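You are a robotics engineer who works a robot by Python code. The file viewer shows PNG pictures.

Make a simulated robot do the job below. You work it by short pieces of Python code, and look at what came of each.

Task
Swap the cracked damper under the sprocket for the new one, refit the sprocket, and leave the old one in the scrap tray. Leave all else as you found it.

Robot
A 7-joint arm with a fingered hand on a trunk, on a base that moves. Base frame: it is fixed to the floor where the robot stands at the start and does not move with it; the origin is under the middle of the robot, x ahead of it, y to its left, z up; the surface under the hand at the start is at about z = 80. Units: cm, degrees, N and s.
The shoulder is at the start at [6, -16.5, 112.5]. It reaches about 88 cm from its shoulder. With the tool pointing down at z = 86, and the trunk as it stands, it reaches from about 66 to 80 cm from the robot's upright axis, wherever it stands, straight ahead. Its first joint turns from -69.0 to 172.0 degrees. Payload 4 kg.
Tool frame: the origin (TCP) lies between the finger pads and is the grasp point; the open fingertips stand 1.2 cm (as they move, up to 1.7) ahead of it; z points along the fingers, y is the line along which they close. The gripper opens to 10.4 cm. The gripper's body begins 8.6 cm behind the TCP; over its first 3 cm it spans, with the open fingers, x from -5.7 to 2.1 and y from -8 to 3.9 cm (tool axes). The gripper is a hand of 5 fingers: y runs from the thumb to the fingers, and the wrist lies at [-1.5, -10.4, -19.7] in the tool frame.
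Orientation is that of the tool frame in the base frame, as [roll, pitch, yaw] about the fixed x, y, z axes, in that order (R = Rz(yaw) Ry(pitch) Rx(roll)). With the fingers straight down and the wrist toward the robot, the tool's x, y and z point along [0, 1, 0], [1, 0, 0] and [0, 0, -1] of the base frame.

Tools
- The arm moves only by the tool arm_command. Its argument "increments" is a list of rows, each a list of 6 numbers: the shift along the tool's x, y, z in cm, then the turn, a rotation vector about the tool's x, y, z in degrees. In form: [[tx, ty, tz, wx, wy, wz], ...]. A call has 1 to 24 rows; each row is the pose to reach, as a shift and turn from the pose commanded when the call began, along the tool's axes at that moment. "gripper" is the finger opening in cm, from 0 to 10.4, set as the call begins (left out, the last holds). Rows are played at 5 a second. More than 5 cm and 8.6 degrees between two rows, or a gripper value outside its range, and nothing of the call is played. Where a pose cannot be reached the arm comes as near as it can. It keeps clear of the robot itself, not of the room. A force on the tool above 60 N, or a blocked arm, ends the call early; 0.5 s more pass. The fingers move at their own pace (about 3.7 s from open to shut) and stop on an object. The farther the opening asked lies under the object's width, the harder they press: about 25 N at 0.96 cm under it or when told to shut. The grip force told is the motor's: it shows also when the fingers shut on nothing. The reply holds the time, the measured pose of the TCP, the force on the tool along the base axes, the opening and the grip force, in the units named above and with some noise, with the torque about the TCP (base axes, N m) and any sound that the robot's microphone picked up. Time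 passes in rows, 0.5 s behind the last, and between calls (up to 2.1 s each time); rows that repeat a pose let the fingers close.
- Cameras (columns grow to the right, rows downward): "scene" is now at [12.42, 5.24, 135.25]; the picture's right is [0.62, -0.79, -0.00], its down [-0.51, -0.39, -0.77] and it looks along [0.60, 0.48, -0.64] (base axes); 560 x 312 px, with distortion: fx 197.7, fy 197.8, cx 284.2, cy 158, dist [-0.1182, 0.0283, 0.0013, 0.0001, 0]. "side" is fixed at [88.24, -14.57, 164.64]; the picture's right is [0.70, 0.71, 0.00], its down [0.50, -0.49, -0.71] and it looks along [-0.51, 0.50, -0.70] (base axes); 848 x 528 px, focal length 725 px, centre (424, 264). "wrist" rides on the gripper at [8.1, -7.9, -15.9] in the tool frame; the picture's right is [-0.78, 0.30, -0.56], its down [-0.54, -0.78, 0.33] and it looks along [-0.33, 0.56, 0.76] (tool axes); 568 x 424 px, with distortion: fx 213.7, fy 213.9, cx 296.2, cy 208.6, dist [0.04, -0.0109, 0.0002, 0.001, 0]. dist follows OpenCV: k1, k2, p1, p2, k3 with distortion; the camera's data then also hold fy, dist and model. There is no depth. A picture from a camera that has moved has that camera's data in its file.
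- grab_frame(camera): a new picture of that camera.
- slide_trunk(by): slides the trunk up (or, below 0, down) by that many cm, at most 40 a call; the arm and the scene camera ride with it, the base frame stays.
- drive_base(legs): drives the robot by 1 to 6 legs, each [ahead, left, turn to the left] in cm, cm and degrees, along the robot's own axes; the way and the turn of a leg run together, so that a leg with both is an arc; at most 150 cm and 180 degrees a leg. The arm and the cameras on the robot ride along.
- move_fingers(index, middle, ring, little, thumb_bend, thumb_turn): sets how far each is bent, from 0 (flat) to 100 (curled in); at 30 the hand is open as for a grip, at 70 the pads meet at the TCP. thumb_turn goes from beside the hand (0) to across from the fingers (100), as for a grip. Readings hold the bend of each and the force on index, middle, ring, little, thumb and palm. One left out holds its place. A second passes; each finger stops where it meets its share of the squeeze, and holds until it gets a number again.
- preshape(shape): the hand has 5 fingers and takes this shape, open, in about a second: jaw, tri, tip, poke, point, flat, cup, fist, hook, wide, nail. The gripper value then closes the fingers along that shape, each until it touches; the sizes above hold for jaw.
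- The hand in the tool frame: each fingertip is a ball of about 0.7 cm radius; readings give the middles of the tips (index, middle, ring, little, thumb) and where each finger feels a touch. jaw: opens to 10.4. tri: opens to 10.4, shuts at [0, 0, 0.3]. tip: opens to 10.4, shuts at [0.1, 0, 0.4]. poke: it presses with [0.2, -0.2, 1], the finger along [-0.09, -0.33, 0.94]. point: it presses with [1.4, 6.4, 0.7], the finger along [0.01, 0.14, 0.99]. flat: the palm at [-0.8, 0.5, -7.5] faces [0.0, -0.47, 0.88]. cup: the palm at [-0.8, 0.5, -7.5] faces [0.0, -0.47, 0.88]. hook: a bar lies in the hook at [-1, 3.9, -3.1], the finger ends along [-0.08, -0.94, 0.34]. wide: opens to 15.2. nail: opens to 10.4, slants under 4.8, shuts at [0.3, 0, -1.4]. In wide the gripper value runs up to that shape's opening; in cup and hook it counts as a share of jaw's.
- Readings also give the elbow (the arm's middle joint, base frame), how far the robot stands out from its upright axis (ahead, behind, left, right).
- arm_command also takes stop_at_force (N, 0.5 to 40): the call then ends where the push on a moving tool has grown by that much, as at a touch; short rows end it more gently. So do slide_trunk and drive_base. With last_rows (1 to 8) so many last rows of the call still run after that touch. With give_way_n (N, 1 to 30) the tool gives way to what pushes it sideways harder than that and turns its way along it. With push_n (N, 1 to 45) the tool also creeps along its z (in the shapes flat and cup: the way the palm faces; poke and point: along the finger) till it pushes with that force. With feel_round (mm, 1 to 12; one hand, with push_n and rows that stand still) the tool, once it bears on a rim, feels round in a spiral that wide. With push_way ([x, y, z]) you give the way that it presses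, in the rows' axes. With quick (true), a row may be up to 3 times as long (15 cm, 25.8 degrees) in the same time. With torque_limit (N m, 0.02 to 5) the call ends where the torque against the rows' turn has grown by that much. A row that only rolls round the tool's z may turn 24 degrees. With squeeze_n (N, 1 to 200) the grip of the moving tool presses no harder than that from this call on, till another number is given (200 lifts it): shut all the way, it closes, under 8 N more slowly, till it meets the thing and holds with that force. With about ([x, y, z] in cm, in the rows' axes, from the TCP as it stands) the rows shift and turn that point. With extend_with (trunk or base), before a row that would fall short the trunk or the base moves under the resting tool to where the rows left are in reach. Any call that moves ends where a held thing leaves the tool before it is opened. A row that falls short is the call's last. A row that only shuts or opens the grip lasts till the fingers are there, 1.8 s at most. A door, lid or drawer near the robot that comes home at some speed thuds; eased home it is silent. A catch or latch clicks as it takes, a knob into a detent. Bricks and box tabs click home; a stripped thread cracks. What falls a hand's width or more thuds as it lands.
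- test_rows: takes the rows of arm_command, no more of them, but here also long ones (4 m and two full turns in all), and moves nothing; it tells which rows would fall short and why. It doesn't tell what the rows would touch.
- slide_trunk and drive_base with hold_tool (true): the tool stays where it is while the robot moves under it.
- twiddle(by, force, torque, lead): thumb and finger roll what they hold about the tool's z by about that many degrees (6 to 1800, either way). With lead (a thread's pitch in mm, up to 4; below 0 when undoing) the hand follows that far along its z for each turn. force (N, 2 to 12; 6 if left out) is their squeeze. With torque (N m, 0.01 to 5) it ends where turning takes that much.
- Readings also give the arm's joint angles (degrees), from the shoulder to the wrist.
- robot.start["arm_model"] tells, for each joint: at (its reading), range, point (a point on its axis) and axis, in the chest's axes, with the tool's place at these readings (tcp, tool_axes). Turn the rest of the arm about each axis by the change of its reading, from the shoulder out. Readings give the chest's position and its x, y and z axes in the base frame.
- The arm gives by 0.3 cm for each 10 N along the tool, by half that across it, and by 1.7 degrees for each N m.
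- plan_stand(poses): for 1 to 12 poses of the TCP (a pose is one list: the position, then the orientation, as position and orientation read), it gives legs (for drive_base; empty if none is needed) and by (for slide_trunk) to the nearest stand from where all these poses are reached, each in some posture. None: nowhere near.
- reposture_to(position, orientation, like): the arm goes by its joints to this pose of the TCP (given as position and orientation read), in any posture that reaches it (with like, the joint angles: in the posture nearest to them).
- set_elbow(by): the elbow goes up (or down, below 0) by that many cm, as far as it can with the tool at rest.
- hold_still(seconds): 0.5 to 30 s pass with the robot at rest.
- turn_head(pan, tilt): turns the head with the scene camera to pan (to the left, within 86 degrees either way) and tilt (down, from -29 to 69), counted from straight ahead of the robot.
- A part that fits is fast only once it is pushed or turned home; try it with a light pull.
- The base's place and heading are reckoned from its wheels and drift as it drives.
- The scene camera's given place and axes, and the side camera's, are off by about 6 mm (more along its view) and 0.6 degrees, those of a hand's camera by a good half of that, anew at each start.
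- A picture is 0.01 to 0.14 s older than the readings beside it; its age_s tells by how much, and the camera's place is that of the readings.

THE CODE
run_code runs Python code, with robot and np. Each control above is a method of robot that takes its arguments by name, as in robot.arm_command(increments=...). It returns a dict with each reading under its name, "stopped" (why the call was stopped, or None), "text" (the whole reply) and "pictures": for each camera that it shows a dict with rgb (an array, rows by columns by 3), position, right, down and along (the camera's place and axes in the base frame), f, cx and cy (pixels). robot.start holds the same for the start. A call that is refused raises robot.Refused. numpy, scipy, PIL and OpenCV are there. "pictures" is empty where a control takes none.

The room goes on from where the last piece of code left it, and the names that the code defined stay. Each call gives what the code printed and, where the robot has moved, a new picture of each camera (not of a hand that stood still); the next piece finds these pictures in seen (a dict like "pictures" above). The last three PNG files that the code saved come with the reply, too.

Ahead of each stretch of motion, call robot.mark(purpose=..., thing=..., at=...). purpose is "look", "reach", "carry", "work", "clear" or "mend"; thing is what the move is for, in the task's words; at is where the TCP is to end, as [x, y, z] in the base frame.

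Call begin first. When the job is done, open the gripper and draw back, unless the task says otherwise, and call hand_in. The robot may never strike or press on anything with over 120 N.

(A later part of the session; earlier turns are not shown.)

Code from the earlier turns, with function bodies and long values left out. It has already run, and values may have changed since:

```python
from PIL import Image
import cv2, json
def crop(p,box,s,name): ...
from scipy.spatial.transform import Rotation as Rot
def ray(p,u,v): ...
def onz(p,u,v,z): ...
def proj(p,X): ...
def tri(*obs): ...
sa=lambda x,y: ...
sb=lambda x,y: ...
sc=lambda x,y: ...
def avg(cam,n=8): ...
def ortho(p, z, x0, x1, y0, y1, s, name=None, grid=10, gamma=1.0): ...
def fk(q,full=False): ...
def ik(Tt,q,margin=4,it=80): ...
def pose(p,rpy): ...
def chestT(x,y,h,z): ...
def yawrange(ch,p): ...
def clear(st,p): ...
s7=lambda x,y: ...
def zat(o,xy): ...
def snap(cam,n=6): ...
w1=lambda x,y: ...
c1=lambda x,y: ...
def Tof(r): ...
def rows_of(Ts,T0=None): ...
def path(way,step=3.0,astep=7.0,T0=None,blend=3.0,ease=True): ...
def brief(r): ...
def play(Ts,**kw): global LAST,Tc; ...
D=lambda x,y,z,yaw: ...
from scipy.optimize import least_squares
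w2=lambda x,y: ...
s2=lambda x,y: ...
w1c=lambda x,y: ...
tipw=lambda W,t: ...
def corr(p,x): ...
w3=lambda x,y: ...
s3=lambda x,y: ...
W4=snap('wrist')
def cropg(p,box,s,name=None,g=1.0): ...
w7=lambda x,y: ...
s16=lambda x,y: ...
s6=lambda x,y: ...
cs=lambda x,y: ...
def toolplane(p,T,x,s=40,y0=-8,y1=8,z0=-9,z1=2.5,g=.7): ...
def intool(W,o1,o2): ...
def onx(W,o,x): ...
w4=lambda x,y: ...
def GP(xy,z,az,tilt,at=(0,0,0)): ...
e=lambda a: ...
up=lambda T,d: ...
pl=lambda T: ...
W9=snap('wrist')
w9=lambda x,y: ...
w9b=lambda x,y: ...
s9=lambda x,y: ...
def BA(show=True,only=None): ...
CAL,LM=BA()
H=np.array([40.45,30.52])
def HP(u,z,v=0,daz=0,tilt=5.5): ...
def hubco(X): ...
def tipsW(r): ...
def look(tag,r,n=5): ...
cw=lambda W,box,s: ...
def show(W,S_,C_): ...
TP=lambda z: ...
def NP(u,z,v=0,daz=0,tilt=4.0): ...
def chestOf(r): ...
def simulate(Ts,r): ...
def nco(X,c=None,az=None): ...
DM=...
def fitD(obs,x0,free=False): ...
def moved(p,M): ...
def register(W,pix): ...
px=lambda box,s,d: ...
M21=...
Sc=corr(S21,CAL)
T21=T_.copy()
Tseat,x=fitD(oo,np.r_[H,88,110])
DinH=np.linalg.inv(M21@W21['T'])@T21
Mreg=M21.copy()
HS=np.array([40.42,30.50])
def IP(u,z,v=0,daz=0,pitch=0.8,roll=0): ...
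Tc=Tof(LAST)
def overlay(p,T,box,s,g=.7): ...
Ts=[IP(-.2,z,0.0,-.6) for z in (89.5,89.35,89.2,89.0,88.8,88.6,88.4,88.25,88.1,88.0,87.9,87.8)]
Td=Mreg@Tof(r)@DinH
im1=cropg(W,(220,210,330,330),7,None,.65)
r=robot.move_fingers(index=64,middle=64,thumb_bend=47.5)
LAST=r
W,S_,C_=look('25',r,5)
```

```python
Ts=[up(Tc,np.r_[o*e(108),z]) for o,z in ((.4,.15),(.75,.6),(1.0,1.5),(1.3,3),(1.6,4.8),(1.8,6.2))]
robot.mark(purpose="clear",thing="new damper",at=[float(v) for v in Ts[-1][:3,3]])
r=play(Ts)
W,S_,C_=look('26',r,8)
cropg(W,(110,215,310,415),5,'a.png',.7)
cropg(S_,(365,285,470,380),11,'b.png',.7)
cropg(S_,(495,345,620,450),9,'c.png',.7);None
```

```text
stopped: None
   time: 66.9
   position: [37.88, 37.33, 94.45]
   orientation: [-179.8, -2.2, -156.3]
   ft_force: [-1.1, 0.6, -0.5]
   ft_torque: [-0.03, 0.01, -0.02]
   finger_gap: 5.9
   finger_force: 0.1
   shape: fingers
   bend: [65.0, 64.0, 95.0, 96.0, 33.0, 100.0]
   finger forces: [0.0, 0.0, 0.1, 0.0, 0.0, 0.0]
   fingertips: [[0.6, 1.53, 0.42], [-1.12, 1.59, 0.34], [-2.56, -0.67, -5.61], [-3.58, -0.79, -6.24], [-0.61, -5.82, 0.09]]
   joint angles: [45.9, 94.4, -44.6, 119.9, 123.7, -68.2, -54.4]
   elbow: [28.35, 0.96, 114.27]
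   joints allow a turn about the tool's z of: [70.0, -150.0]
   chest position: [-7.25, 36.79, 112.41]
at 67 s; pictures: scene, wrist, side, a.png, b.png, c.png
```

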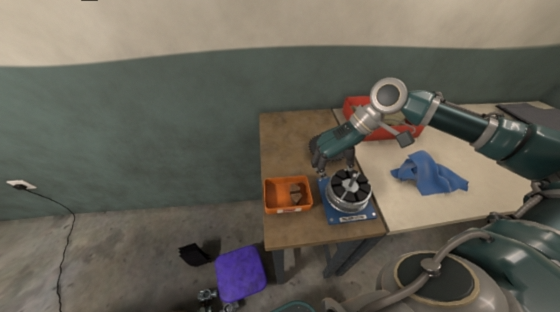

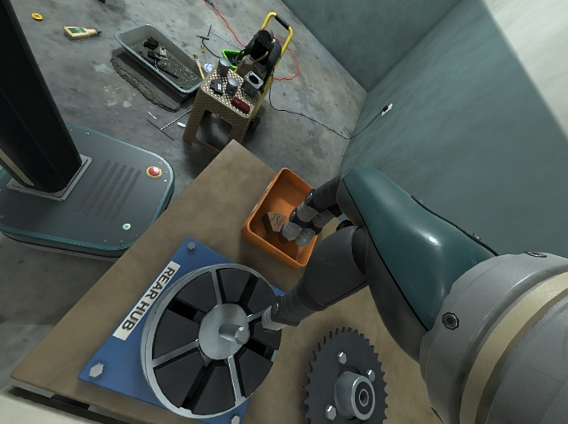

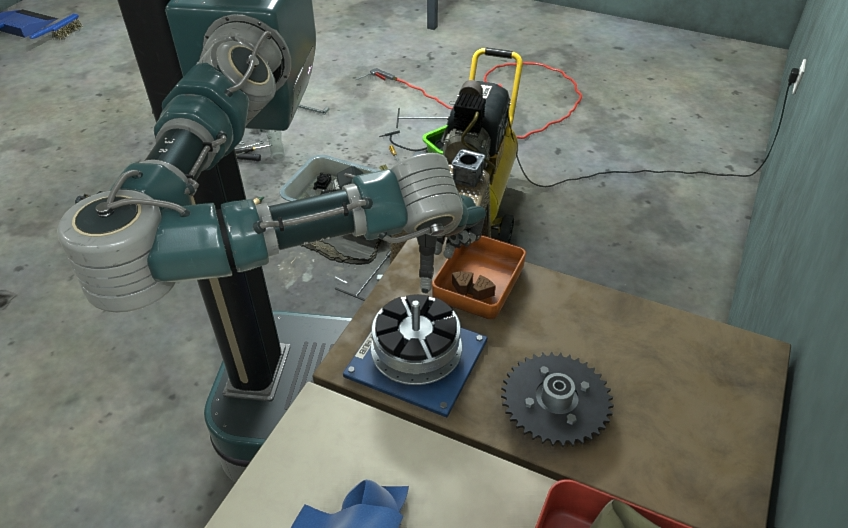

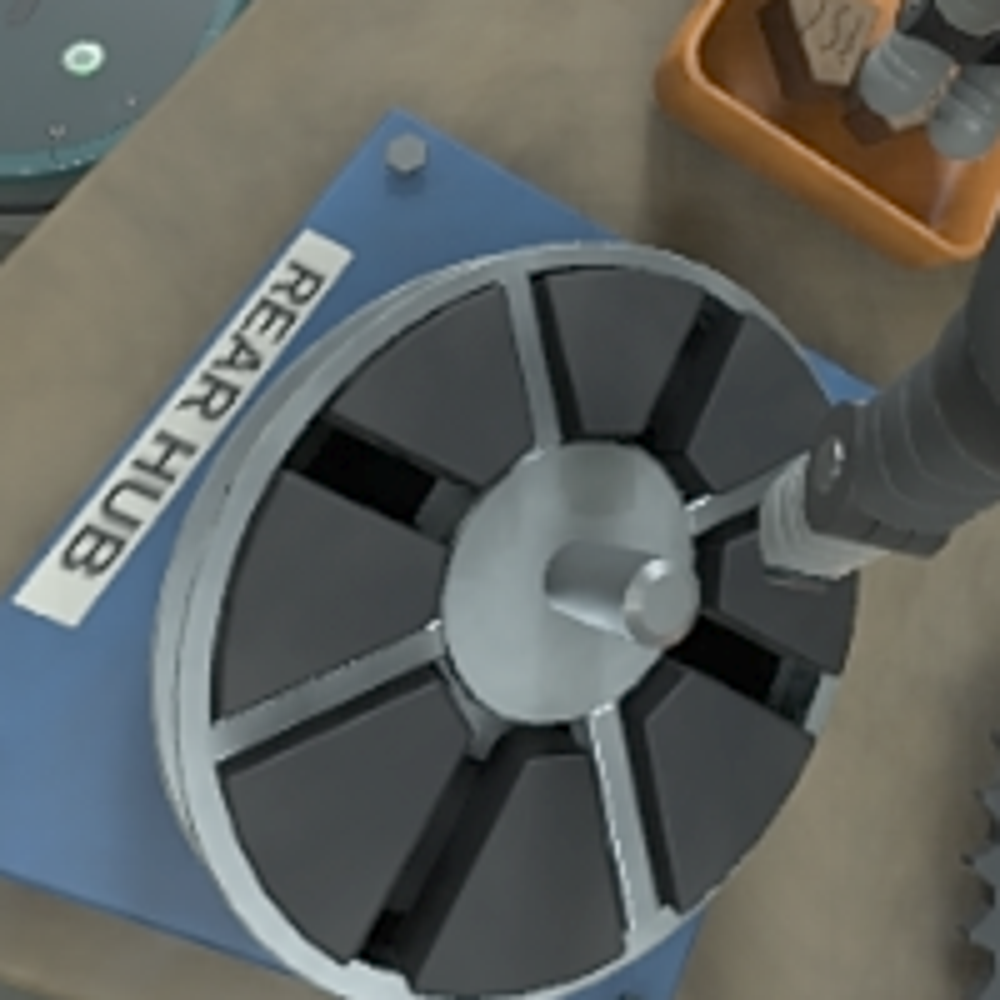

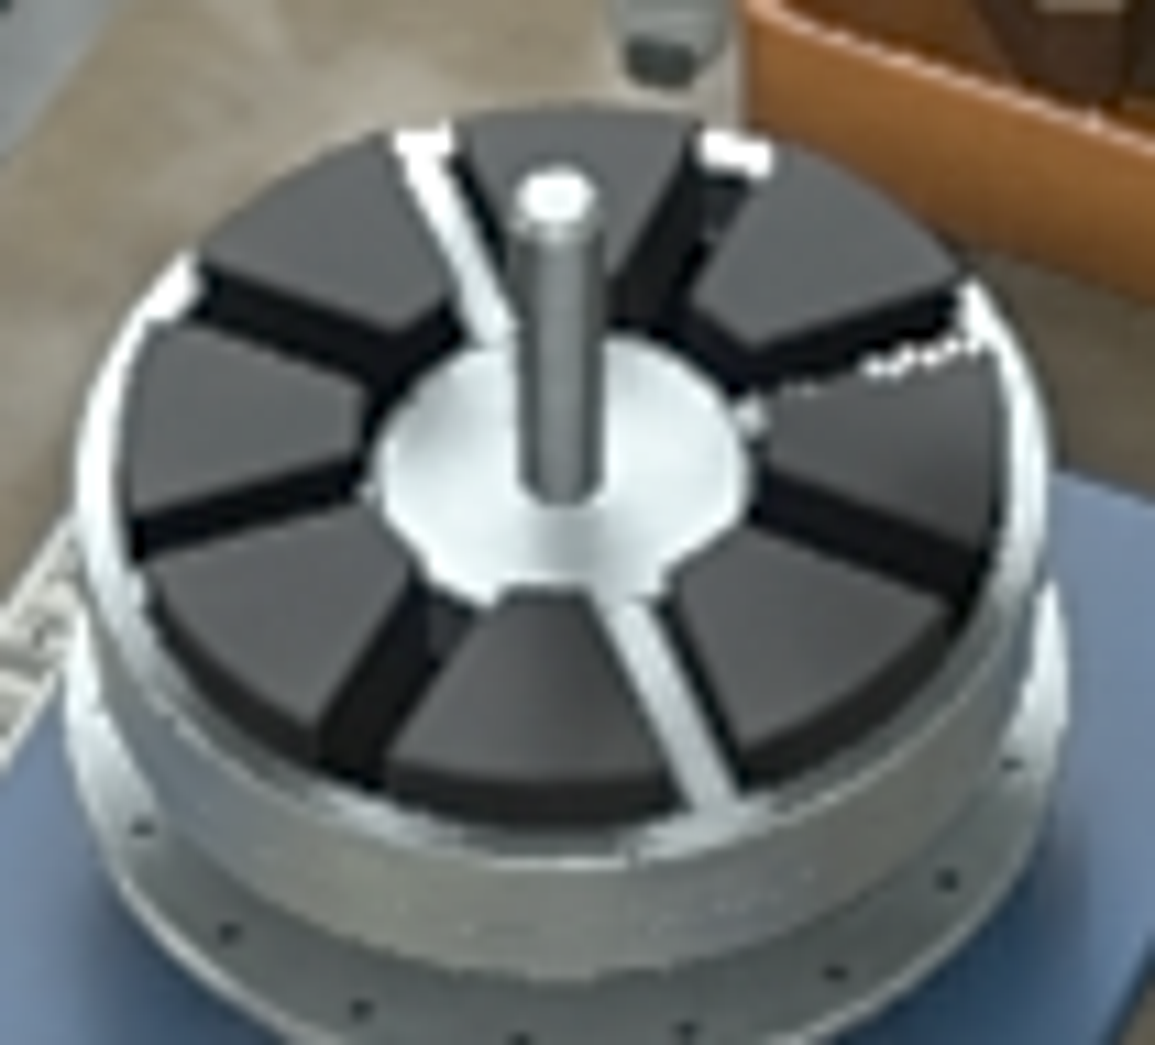

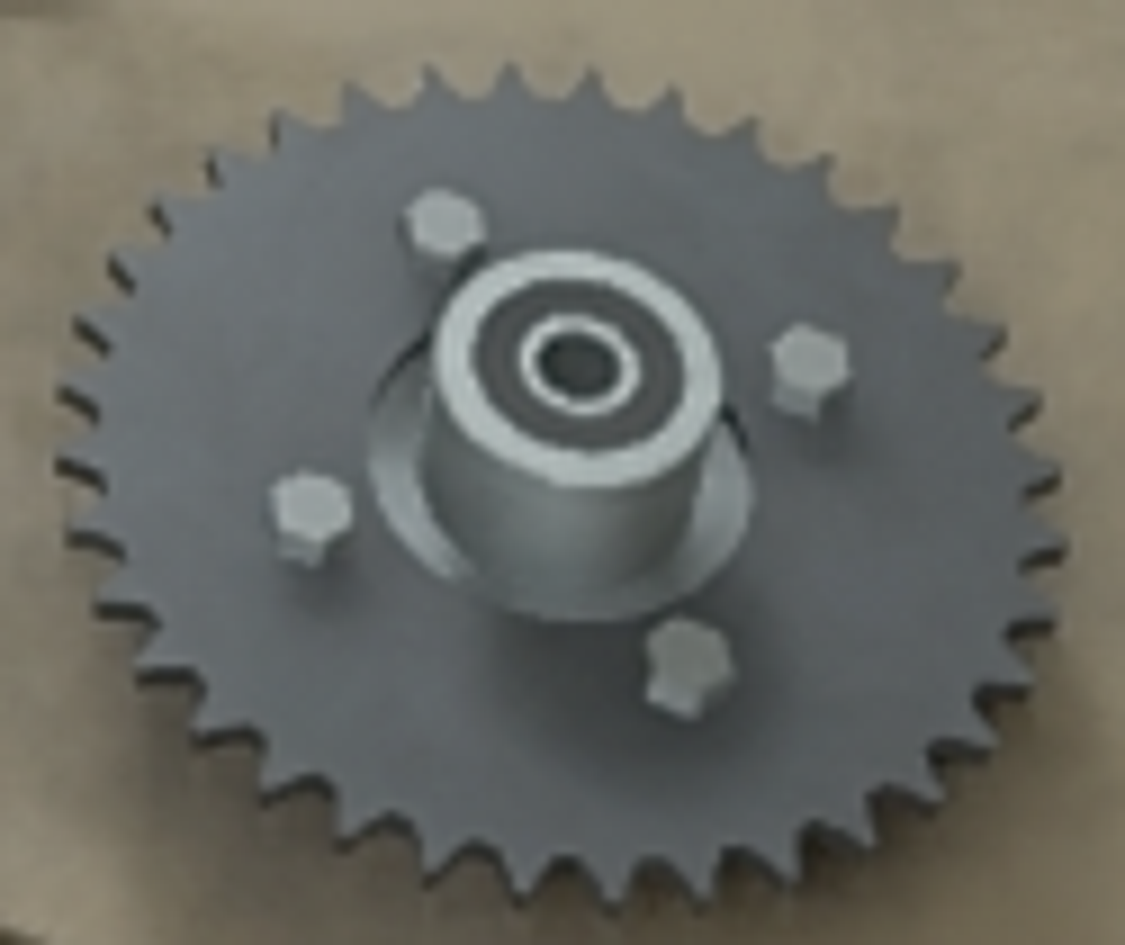

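```python
M26,Wm=register(W26,px((110,215),5,dict(PC=(406,153),axle=(665,605),cb=(573,582),n1=(346,966),n2=(416,990),n3=(627,952),n4=(682,913),n5=(815,738),n6=(841,672),n7=(333,408),n8=(500,280),n9=(484,484))))
ow=[(k,(Wm,)+q) for k,q in px((110,215),5,dict(Loe=(544,270),Los=(705,291),Ros=(747,313),Lie=(582,432),Lis=(641,430),Ris=(686,455),Rie=(715,494))).items()]
os_=[(k,(Sc,)+q) for k,q in px((365,285),11,dict(Loe=(452,120),Los=(695,119),Ros=(780,142),Ris=(686,300),Rie=(745,348),Roe=(960,281))).items()]
T_,x=fitD(ow+os_,np.r_[H,88,110],True)
for T in (T_,Tseat): print(hubco([T[:3,:3]@np.array(DM[k])+T[:3,3] for k in ('Loe','Roe','Los','Ros','Lis','Ris')]).tolist())
b=cw(S26,(495,345),9)
B=np.array([onz(*b(*q),83.55) for q in [(811,358),(690,655),(312,506),(446,222)]]);c=B.mean(0)
ang=lambda B:np.degrees(np.angle(np.mean(((B[:,0]-B[:,0].mean())+1j*(B[:,1]-B[:,1].mean()))**4)))/4%90
print(B.round(2),c,onz(*b(579,365),85.25),ang(B),ang(np.array([LM[k] for k in ('B1','B2','B3','B4')])))
```

```text
reg [-0.12  0.06 -0.01 -0.   -0.18  0.28] rms 0.8
fit [ 40.57  30.54  88.11 111.6   -0.11   1.3 ] sd [0.03 0.02 0.09 0.41 0.94 1.12] rms 1.11
[[4.13, 3.6, 88.01], [4.33, -3.6, 88.02], [5.53, 0.55, 87.99], [5.56, -0.48, 87.99], [2.53, 0.47, 88.05], [2.56, -0.57, 88.06]]
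[[4.26, 3.66, 87.99], [4.21, -3.54, 87.99], [5.55, 0.57, 87.99], [5.54, -0.47, 87.99], [2.55, 0.59, 87.99], [2.54, -0.45, 87.99]]
[[61.79 41.83 83.55]
 [63.71 36.3  83.55]
 [58.18 34.41 83.55]
 [56.29 39.93 83.55]] [59.99221185 38.11792479 83.55      ] [60.00365892 38.11798722 85.25      ] 64.01253876797779 65.21505748577866
at 67 s; pictures: none, as the robot has not moved
```

```python
PK=np.array([60.1,38.0])
robot.mark(purpose="reach",thing="sprocket",at=[60.1,38.0,84.2])
r=robot.preshape(shape='tri');Tc=Tof(r)
r=play(path([D(52,37.8,94,200),D(*PK,91,199),D(*PK,87.5,199)],step=3.2),gripper=7.0,squeeze_n=200)
W,S_,C_=look('27',r,6)
cropg(W,(200,170,380,330),6,'a.png',.8)
cropg(S_,(495,320,620,450),8,'b.png',.7);None
```

```text
stopped: None
   time: 70.4
   position: [60.18, 38.01, 87.37]
   orientation: [-179.8, -0.4, -161.3]
   ft_force: [-1.1, -0.9, 0.1]
   ft_torque: [-0.04, 0.03, 0.02]
   finger_gap: 7.19
   finger_force: 0.0
   shape: tri
   bend: [43.0, 43.0, 95.0, 96.0, 42.0, 99.0]
   finger forces: [0.0, 0.0, 0.0, 0.0, 0.0, 0.1]
   fingertips: [[1.01, 4.12, 0.45], [-0.91, 4.19, 0.32], [-2.5, -0.87, -5.56], [-3.58, -0.79, -6.24], [-0.02, -4.2, 0.37]]
   joint angles: [55.6, 63.8, -44.4, 66.1, 106.5, -86.9, -74.4]
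   elbow: [36.79, 12.95, 104.58]
   joints allow a turn about the tool's z of: [240.0, -90.0]
   chest position: [-7.0, 36.89, 112.37]
at 70 s; pictures: scene, wrist, side, a.png, b.png
```

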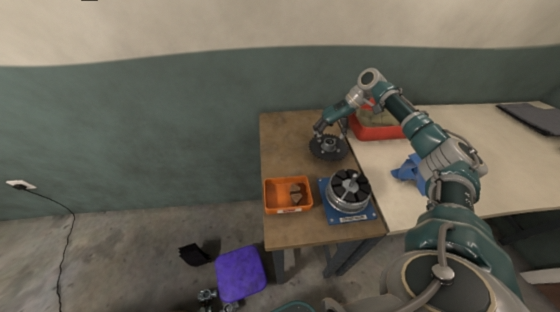

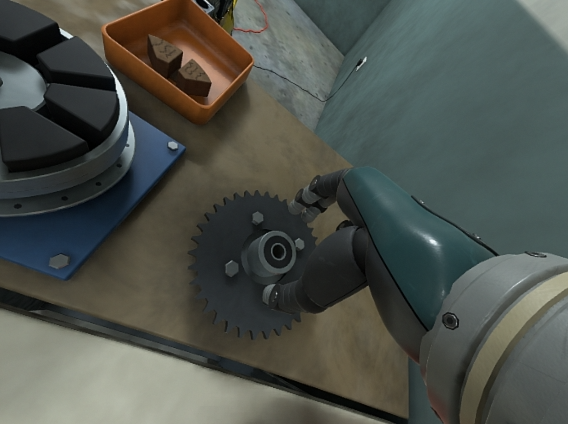

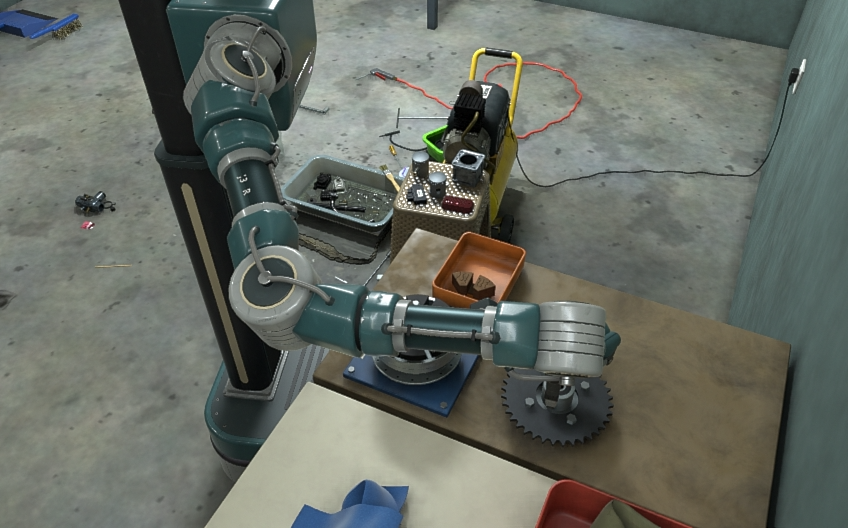

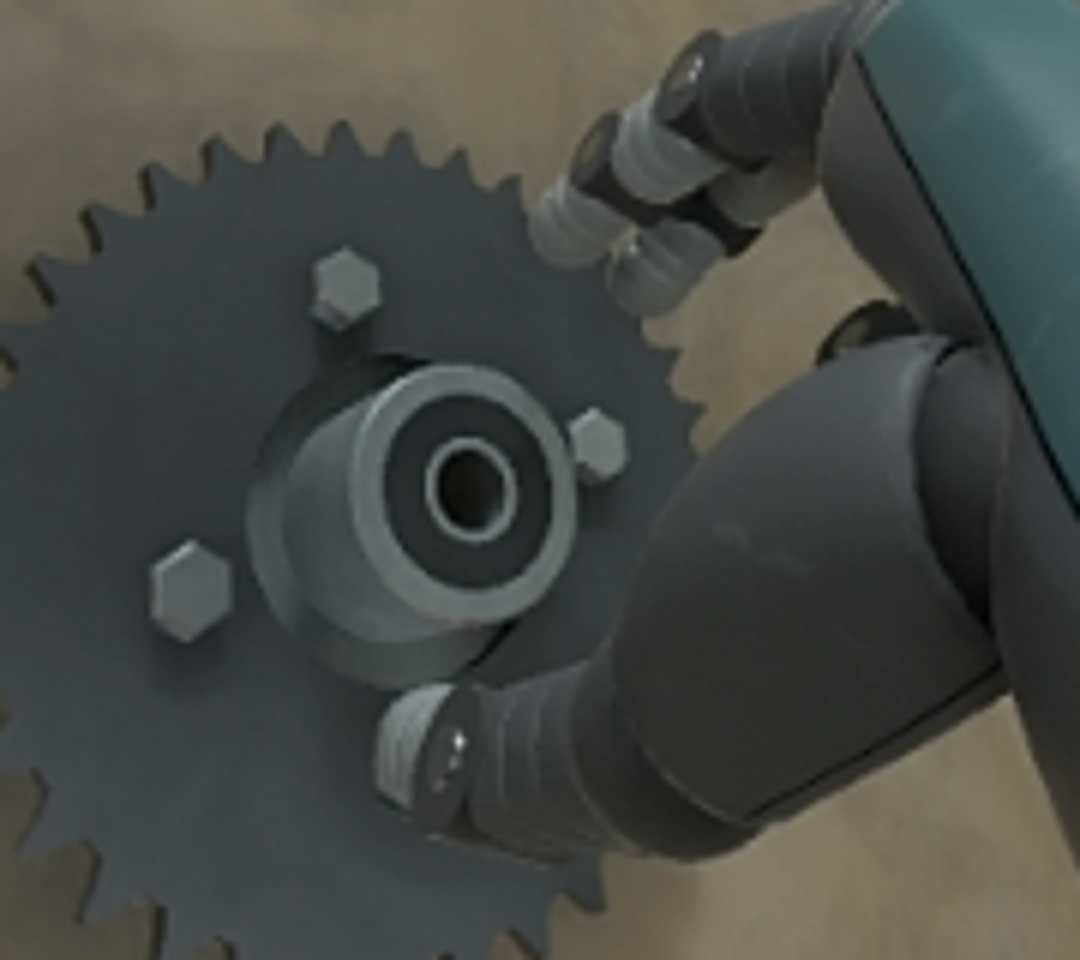

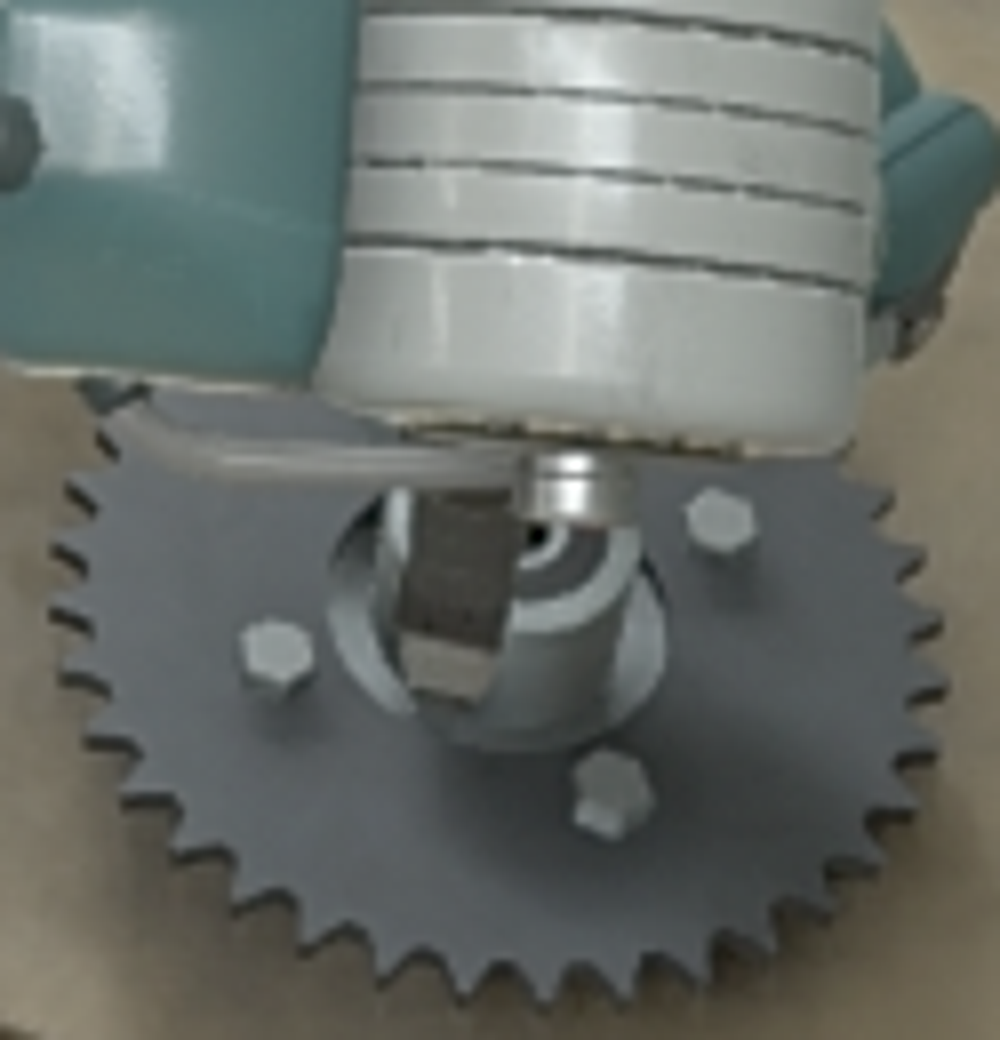

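```python
SM=dict(boss=(0,0,0),**{'B%d'%i:tuple(np.r_[4.15*e(a_),-1.69]) for i,a_ in ((1,45),(2,-45),(3,-135),(4,135))})
def fitS(obs,x0,free=False,ts=3):
    def Tm(x): return pose(x[:3],[x[4] if free else 0,x[5] if free else 0,x[3]])
    def res(x):
        T=Tm(x);return np.r_[np.concatenate([(proj(o[0],T[:3,:3]@np.array(SM[k])+T[:3,3])[0]-o[1:])/.3 for k,o in obs]),x[4:]/ts]
    s=least_squares(res,np.r_[x0,0,0]);print('fit',s.x.round(2),'sd',np.sqrt(np.diag(np.linalg.inv(s.jac.T@s.jac))).round(2),'rms',np.sqrt(np.mean(s.fun**2)).round(2));return Tm(s.x),s.x
a=cw(W4,(200,170),6);o4=[(k,a(*q)) for k,q in dict(boss=(585,452),B1=(433,226),B2=(708,405),B4=(271,565)).items()]
T4,x=fitS(o4,[40.5,30.5,91.4,20]);print((np.linalg.inv(W4['T'])@T4)[:3,3].round(2));fitS(o4,[40.5,30.5,91.4,20],True)
a=cw(W27,(200,170),6);o27=[(k,a(*q)) for k,q in dict(boss=(471,489),B1=(351,284),B2=(599,443),B4=(194,591)).items()]
T27,x=fitS(o27,[60,38,85.2,109]);fitS(o27,[60,38,85.2,109],True)
Tc=Tof(LAST)
assert np.linalg.norm(x[:2]-PK)<.6 and abs(x[2]-85.2)<.4
G2=D(x[0],x[1],x[2]-1.0,x[3]+90)
robot.mark(purpose="reach",thing="sprocket",at=[float(v) for v in G2[:3,3]])
r=play(path([up(G2,1.5),G2],step=.9),gripper=6.2,stop_at_force=6)
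if r['stopped'] is None: r=play([G2]*6,gripper=0)
W,S_,C_=look('28',r,4)
cropg(W,(200,170,380,330),6,'a.png',.8);None
```

```text
fit [40.48 30.48 91.46 20.25  0.    0.  ] sd [0.04 0.02 0.07 0.23 3.   3.  ] rms 0.83
[-0.15 -0.18 -1.22]
fit [40.48 30.5  91.49 20.17 -0.25  0.44] sd [0.05 0.03 0.1  0.25 0.57 0.66] rms 0.79
fit [ 60.15  38.09  85.11 108.56   0.     0.  ] sd [0.02 0.05 0.1  0.26 3.   3.  ] rms 0.64
fit [ 60.15  38.07  85.16 108.61   0.9    0.14] sd [0.03 0.05 0.13 0.28 0.69 0.78] rms 0.48
stopped: None
   time: 72.1
   position: [60.0, 38.07, 84.14]
   orientation: [-179.8, -0.1, -161.2]
   ft_force: [-0.3, 0.8, 0.5]
   ft_torque: [0.04, -0.03, -0.01]
   finger_gap: 6.49
   finger_force: 0.0
   shape: tri
   bend: [46.0, 47.0, 95.0, 96.0, 44.0, 99.0]
   finger forces: [0.1, 0.3, 0.1, 0.0, 0.1, 0.0]
   fingertips: [[0.92, 3.8, 0.42], [-0.91, 3.75, 0.35], [-2.57, -0.74, -5.5], [-3.58, -0.79, -6.24], [-0.04, -3.93, 0.36]]
   touch: [-, [-1.34, 3.7, 1.08], -, -, -]
   joint angles: [51.8, 63.2, -44.3, 65.7, 106.4, -83.3, -76.7]
   elbow: [36.76, 12.97, 103.54]
   joints allow a turn about the tool's z of: [230.0, -90.0]
   chest position: [-7.01, 36.88, 112.37]
stopped: None
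   time: 75.0
   position: [60.04, 38.09, 84.14]
   orientation: [-179.9, 0.0, -161.4]
   ft_force: [-0.3, 1.1, -0.3]
   mean force: [-0.27, 0.4, 0.07]
   ft_torque: [0.01, 0.02, -0.06]
   finger_gap: 2.93
   finger_force: 24.5
   shape: tri
   bend: [59.0, 60.0, 100.0, 100.0, 55.0, 100.0]
   finger forces: [12.2, 13.1, 0.0, 0.0, 23.4, 0.0]
   fingertips: [[0.9, 2.02, 0.31], [-0.74, 2.08, 0.41], [-2.55, -0.58, -6.58], [-3.66, -0.67, -6.93], [0.15, -2.77, 0.27]]
   touch: [[0.79, 1.71, 0.37], [-0.7, 1.69, 0.4], -, -, [-0.04, -2.29, 0.2]]
   joint angles: [51.7, 63.2, -44.2, 65.6, 106.4, -83.2, -76.8]
   elbow: [36.76, 12.97, 103.54]
   joints allow a turn about the tool's z of: [230.0, -90.0]
   chest position: [-7.02, 36.9, 112.37]
at 75 s; pictures: scene, wrist, side, a.png
```

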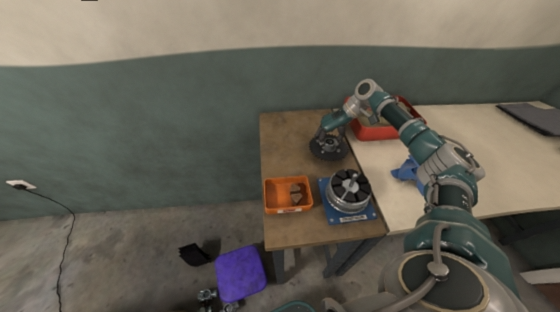

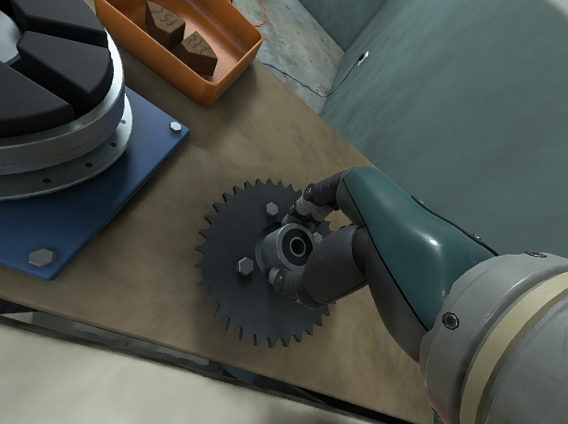

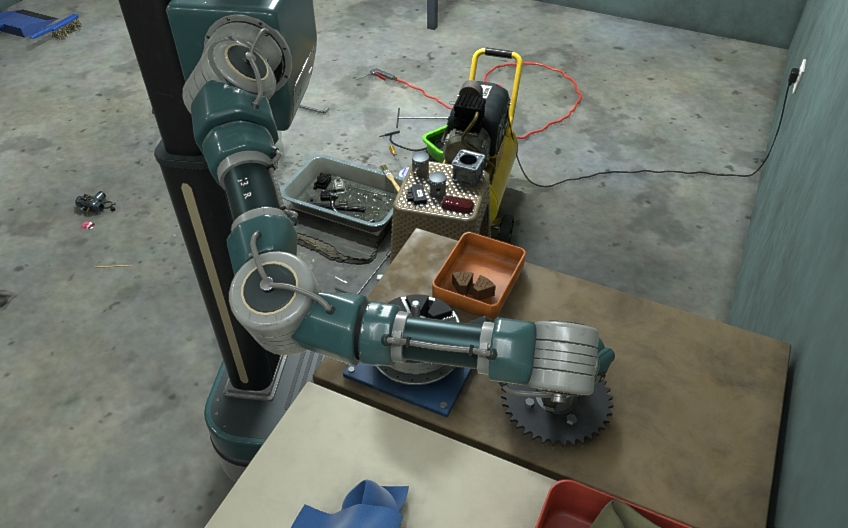

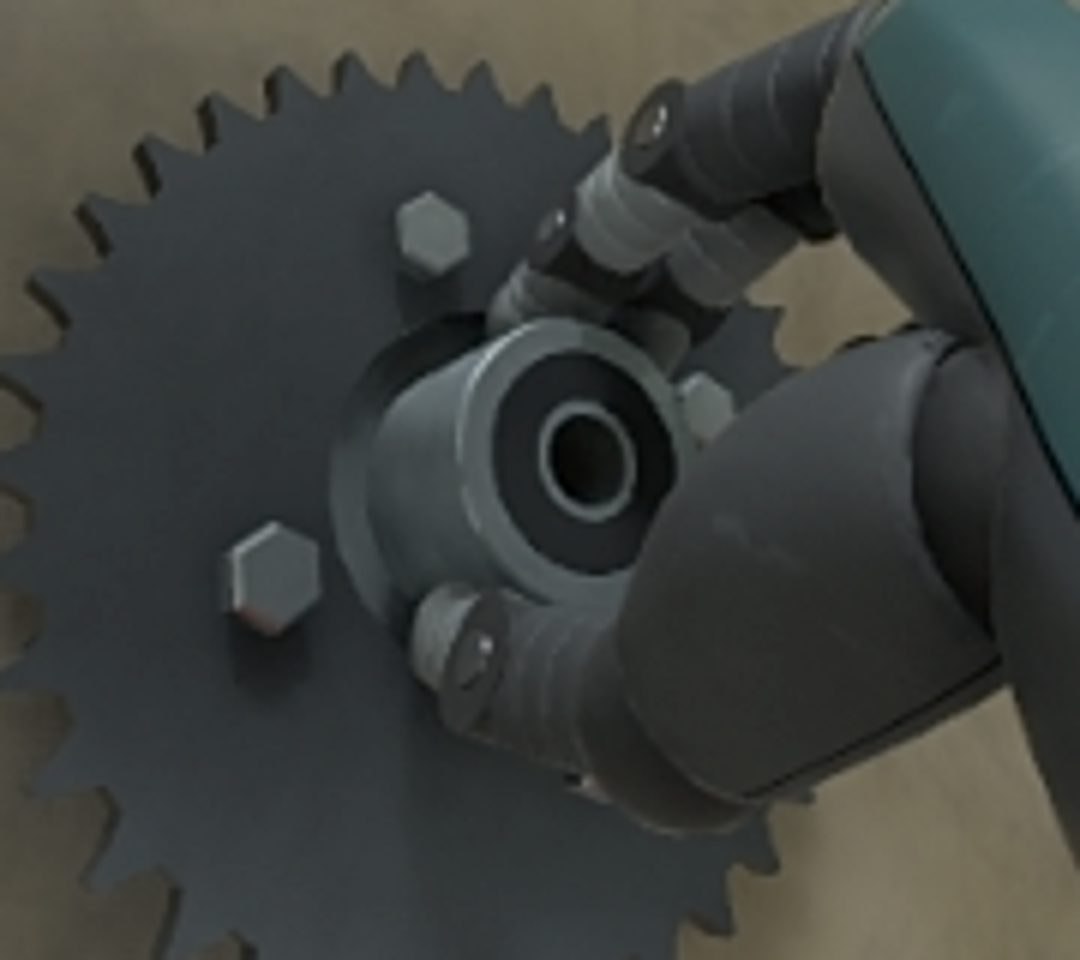

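```python
a=cw(W28,(200,170),6);o=[(k,a(*q)) for k,q in dict(boss=(588,461),B1=(434,233),B2=(707,408),B4=(278,577)).items()]
T28,x=fitS(o,[60,38,85.2,109]);SinH=np.linalg.inv(W28['T'])@T28;print(SinH[:3,3].round(2))
AX=np.array([40.47,30.52]);Mreg=M26.copy()
def SP(z,dx=0,dy=0,daz=0): return np.linalg.inv(Mreg)@pose([AX[0]+dx,AX[1]+dy,z],[0,0,110.0+daz])@np.linalg.inv(SinH)
robot.mark(purpose="carry",thing="sprocket",at=[float(v) for v in SP(91.45)[:3,3]])
Ts=path([up(Tc,[-1,-.4,14.5]),SP(99.5),SP(97.5)],step=2.3,blend=4);print(len(Ts))
r=play(Ts)
W,S_,C_=look('29',r,8)
cropg(W,(90,160,370,410),4.5,'a.png',.8)
Image.fromarray(np.hstack([cropg(S_,(345,230,495,400),6,None,.7),cropg(C_,(305,125,390,227),10,None,.7)])).save('b.png')
```

```text
fit [ 60.2   38.18  85.22 109.47   0.     0.  ] sd [0.02 0.04 0.07 0.24 3.   3.  ] rms 0.77
[-0.18  0.04 -1.08]
17
stopped: None
   time: 78.9
   position: [40.11, 30.2, 96.14]
   orientation: [179.9, 0.0, -160.8]
   ft_force: [0.6, -0.6, -6.6]
   ft_torque: [0.02, 0.03, -0.02]
   finger_gap: 2.82
   finger_force: 25.5
   shape: tri
   bend: [59.0, 59.0, 100.0, 100.0, 55.0, 100.0]
   finger forces: [10.9, 12.7, 0.0, 0.1, 22.1, 0.1]
   fingertips: [[0.9, 2.02, 0.31], [-0.74, 2.08, 0.41], [-2.54, -0.44, -6.58], [-3.69, -0.5, -7.02], [0.15, -2.77, 0.27]]
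   touch: [[0.77, 1.65, 0.38], [-0.73, 1.71, 0.38], -, -, [0.06, -2.26, 0.28]]
   joint angles: [49.2, 108.5, -51.9, 116.6, 134.3, -66.9, -68.6]
   elbow: [22.51, -1.95, 119.37]
   joints allow a turn about the tool's z of: [60.0, -70.0]
   chest position: [-7.14, 36.68, 112.43]
at 79 s; pictures: scene, wrist, side, a.png, b.png
```

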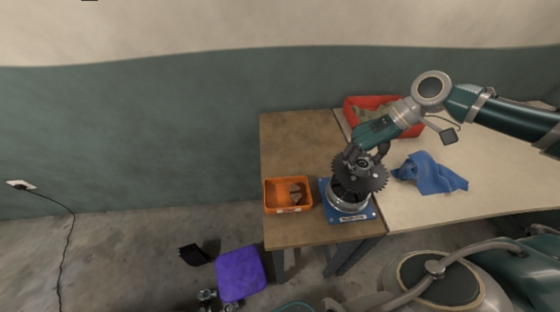

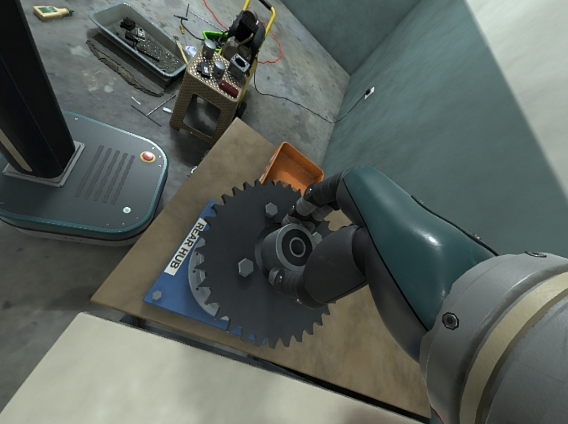

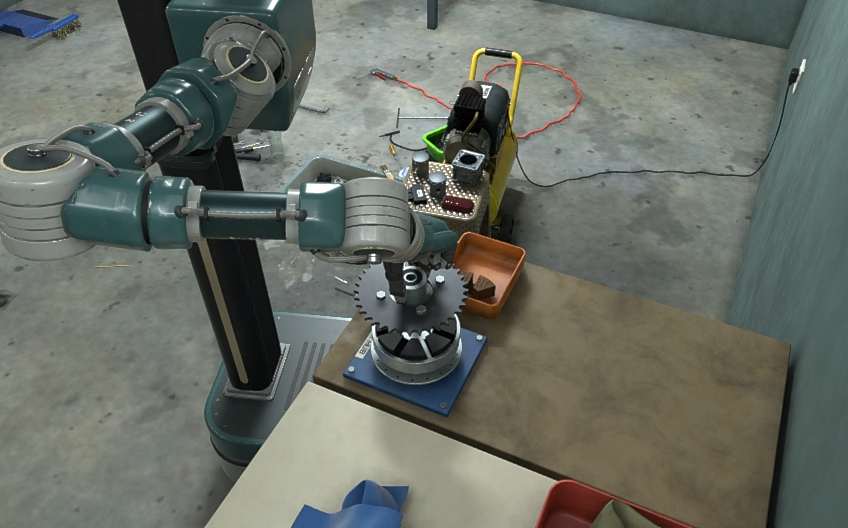

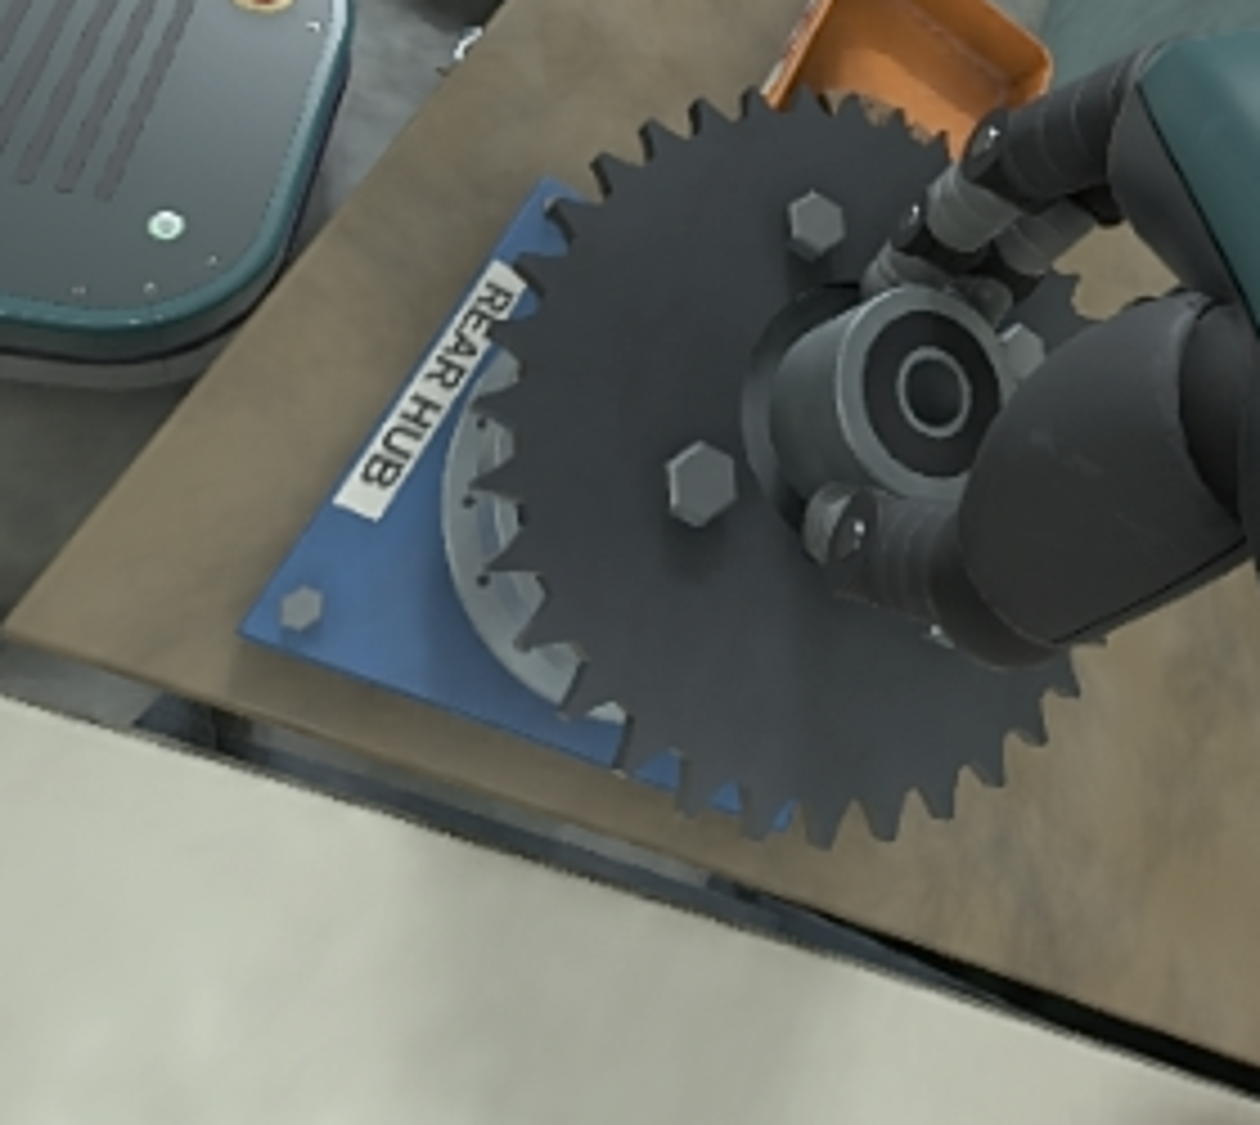

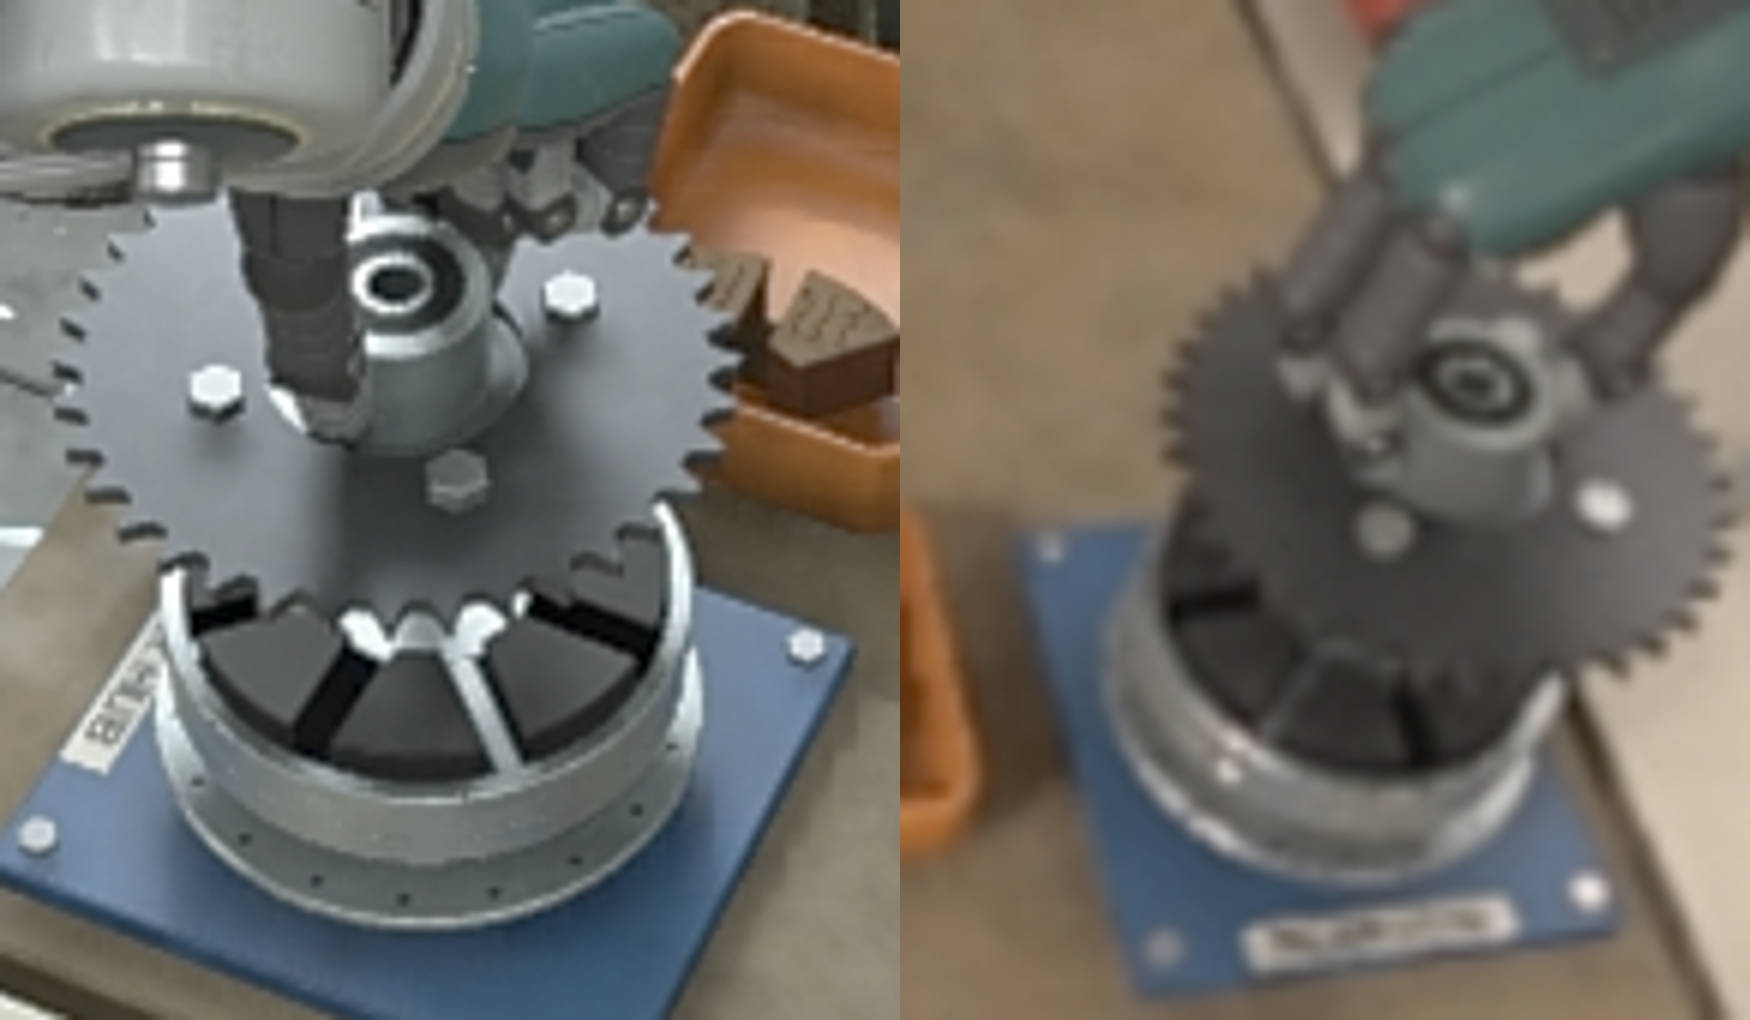

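```python
a=cw(W9,(90,210),5)
for k,q in dict(l1=(185,526),l2=(247,550),l3=(439,172),p1=(38,714),p2=(518,50)).items(): LM[k]=onz(*a(*q),81.05)+np.array([-.04,-.01,0])
print(onz(*a(127,683),LM['PB'][2])-LM['PB'])
M29,Wm=register(W29,px((90,160),4.5,dict(l1=(334,503),l2=(379,521),l3=(499,260),p1=(238,631),p2=(549,177),PB=(302,608))))
ow=[(k,(Wm,)+q) for k,q in px((90,160),4.5,dict(boss=(934,391),B1=(817,222),B4=(703,483),B2=(1022,349))).items()]
os_=[(k,(Sc,)+q) for k,q in px((345,230),6,dict(boss=(393,284),B2=(571,292),B3=(458,474),B4=(216,385))).items()]
for o in (ow,ow+os_):
    for fr in (False,True): T_,x=fitS(o,[40.5,30.5,97.3,110],fr)
print('bore mouth',(T_@[0,0,-4,1]).round(2))
# the seated sprocket at the start, side camera only
o0=[(k,(Sc,)+s7(*q)[1:]) for k,q in dict(boss=(531,296),B2=(728,297),B3=(601,508),B4=(332,407),B1=(463,206)).items()]
print([ (k,(proj(Sc,pose([40.47,30.52,91.42],[0,0,110.2])[:3]@np.r_[SM[k],1])[0]-o[1:]).round(2)) for k,o in o0])
print([ (k,(proj(Sc,T_[:3]@np.r_[SM[k],1])[0]-o[1:]).round(2)) for k,o in os_])
T29=T_.copy();print(pl(Tc))
```

```text
[-0.07936004  0.01968954  0.        ]
reg [-0.14 -0.12 -0.03 -0.01  0.    0.4 ] rms 0.61
fit [ 40.1   30.06  97.26 111.38   0.     0.  ] sd [0.02 0.04 0.07 0.24 3.   3.  ] rms 0.85
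fit [ 40.1   30.05  97.28 111.42   0.62  -0.03] sd [0.03 0.05 0.1  0.26 0.58 0.67] rms 0.78
fit [ 40.1   30.06  97.25 111.     0.     0.  ] sd [0.01 0.02 0.03 0.2  3.   3.  ] rms 1.07
fit [ 40.12  30.06  97.26 111.19   1.02   0.03] sd [0.01 0.02 0.03 0.21 0.46 0.41] rms 0.91
bore mouth [40.05 30.03 93.26  1.  ]
[('boss', array([-0.21, -0.13])), ('B2', array([0.06, 0.21])), ('B3', array([ 0.25, -0.18])), ('B4', array([-0.41,  0.15])), ('B1', array([-0.05,  0.15]))]
[('boss', array([0.08, 0.17])), ('B2', array([-0.25, -0.14])), ('B3', array([ 0.4 , -0.36])), ('B4', array([-0.36,  0.29]))]
[40.40307965517209, 30.351460739878917, 96.42874952029135, -179.95810471903576, -0.168304732894987, -161.1531677493618]
at 79 s; pictures: none, as the robot has not moved
```

```python
def shift(T,d,yaw=0):
    M=np.eye(4);M[:3,:3]=Rot.from_euler('z',yaw,degrees=True).as_matrix()@T[:3,:3];M[:3,3]=T[:3,3]+d;return M
r=play([shift(Tc,[.22,.27,-.1],-.6),shift(Tc,[.44,.54,-.3],-1.2)])
W,S_,C_=look('30',r,8)
def track(p0,p1,uv,h=7):
    g0=cv2.cvtColor(p0['rgb'],cv2.COLOR_RGB2GRAY).astype(np.float32);g1=cv2.cvtColor(p1['rgb'],cv2.COLOR_RGB2GRAY).astype(np.float32)
    k=8;R=22
    t=cv2.resize(cv2.getRectSubPix(g0,(2*h+1,2*h+1),uv),None,fx=k,fy=k,interpolation=cv2.INTER_CUBIC)
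    s=cv2.resize(cv2.getRectSubPix(g1,(2*(h+R)+1,2*(h+R)+1),uv),None,fx=k,fy=k,interpolation=cv2.INTER_CUBIC)
    m=cv2.matchTemplate(s,t,cv2.TM_CCOEFF_NORMED);_,sc_,_,l=cv2.minMaxLoc(m)
    return (uv[0]+l[0]/k-R,uv[1]+l[1]/k-R),sc_
REFL=px((90,160),4.5,dict(l1=(334,503),l2=(379,521),p1=(238,631),PB=(302,608)))
REFW=px((90,160),4.5,dict(boss=(934,391),B1=(817,222),B4=(703,483),B2=(1022,349)))
REFS=px((345,230),6,dict(boss=(393,284),B2=(571,292),B3=(458,474),B4=(216,385)))
def where(W,S_):
    def tr(p0,p1,d):
        o={k:track(p0,p1,q) for k,q in d.items()};print({k:round(v[1],2) for k,v in o.items()});return {k:v[0] for k,v in o.items() if v[1]>.85}
    M,Wm=register(W,tr(W29,W,REFL))
    o=[(k,(Wm,)+q) for k,q in tr(W29,W,REFW).items()]+[(k,(Sc,)+q) for k,q in tr(S29,S_,REFS).items()]
    return fitS(o,[40.5,30.5,W['T'][2,3]+1.1,110],True)
where(W,S_);None
```

```text
stopped: None
   time: 79.5
   position: [40.74, 30.72, 96.13]
   orientation: [179.8, -0.2, -162.5]
   ft_force: [0.1, 0.0, -6.4]
   ft_torque: [-0.01, 0.02, -0.02]
   finger_gap: 2.82
   finger_force: 25.1
   shape: tri
   bend: [59.0, 59.0, 100.0, 100.0, 55.0, 100.0]
   finger forces: [10.9, 12.7, 0.0, 0.2, 22.4, 0.0]
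   fingertips: [[0.9, 2.02, 0.31], [-0.74, 2.08, 0.41], [-2.54, -0.44, -6.58], [-3.69, -0.5, -7.02], [0.15, -2.77, 0.27]]
   touch: [[0.69, 1.63, 0.42], [-0.69, 1.69, 0.37], -, -, [-0.13, -2.33, 0.26]]
   joint angles: [48.7, 107.4, -51.3, 116.2, 133.4, -66.0, -66.6]
   elbow: [23.13, -1.81, 119.16]
   joints allow a turn about the tool's z of: [60.0, -70.0]
   chest position: [-7.12, 36.7, 112.42]
{'l1': 0.99, 'l2': 0.99, 'p1': 0.99, 'PB': 0.97}
reg [-0.09 -0.06 -0.   -0.01  0.01  0.14] rms 0.51
{'boss': 0.98, 'B1': 0.99, 'B4': 0.99, 'B2': 0.99}
{'boss': 0.99, 'B2': 1.0, 'B3': 0.97, 'B4': 1.0}
fit [ 40.67  30.61  97.05 110.07   0.95   0.2 ] sd [0.01 0.02 0.03 0.21 0.46 0.41] rms 0.91
at 80 s; pictures: scene, wrist, side
```

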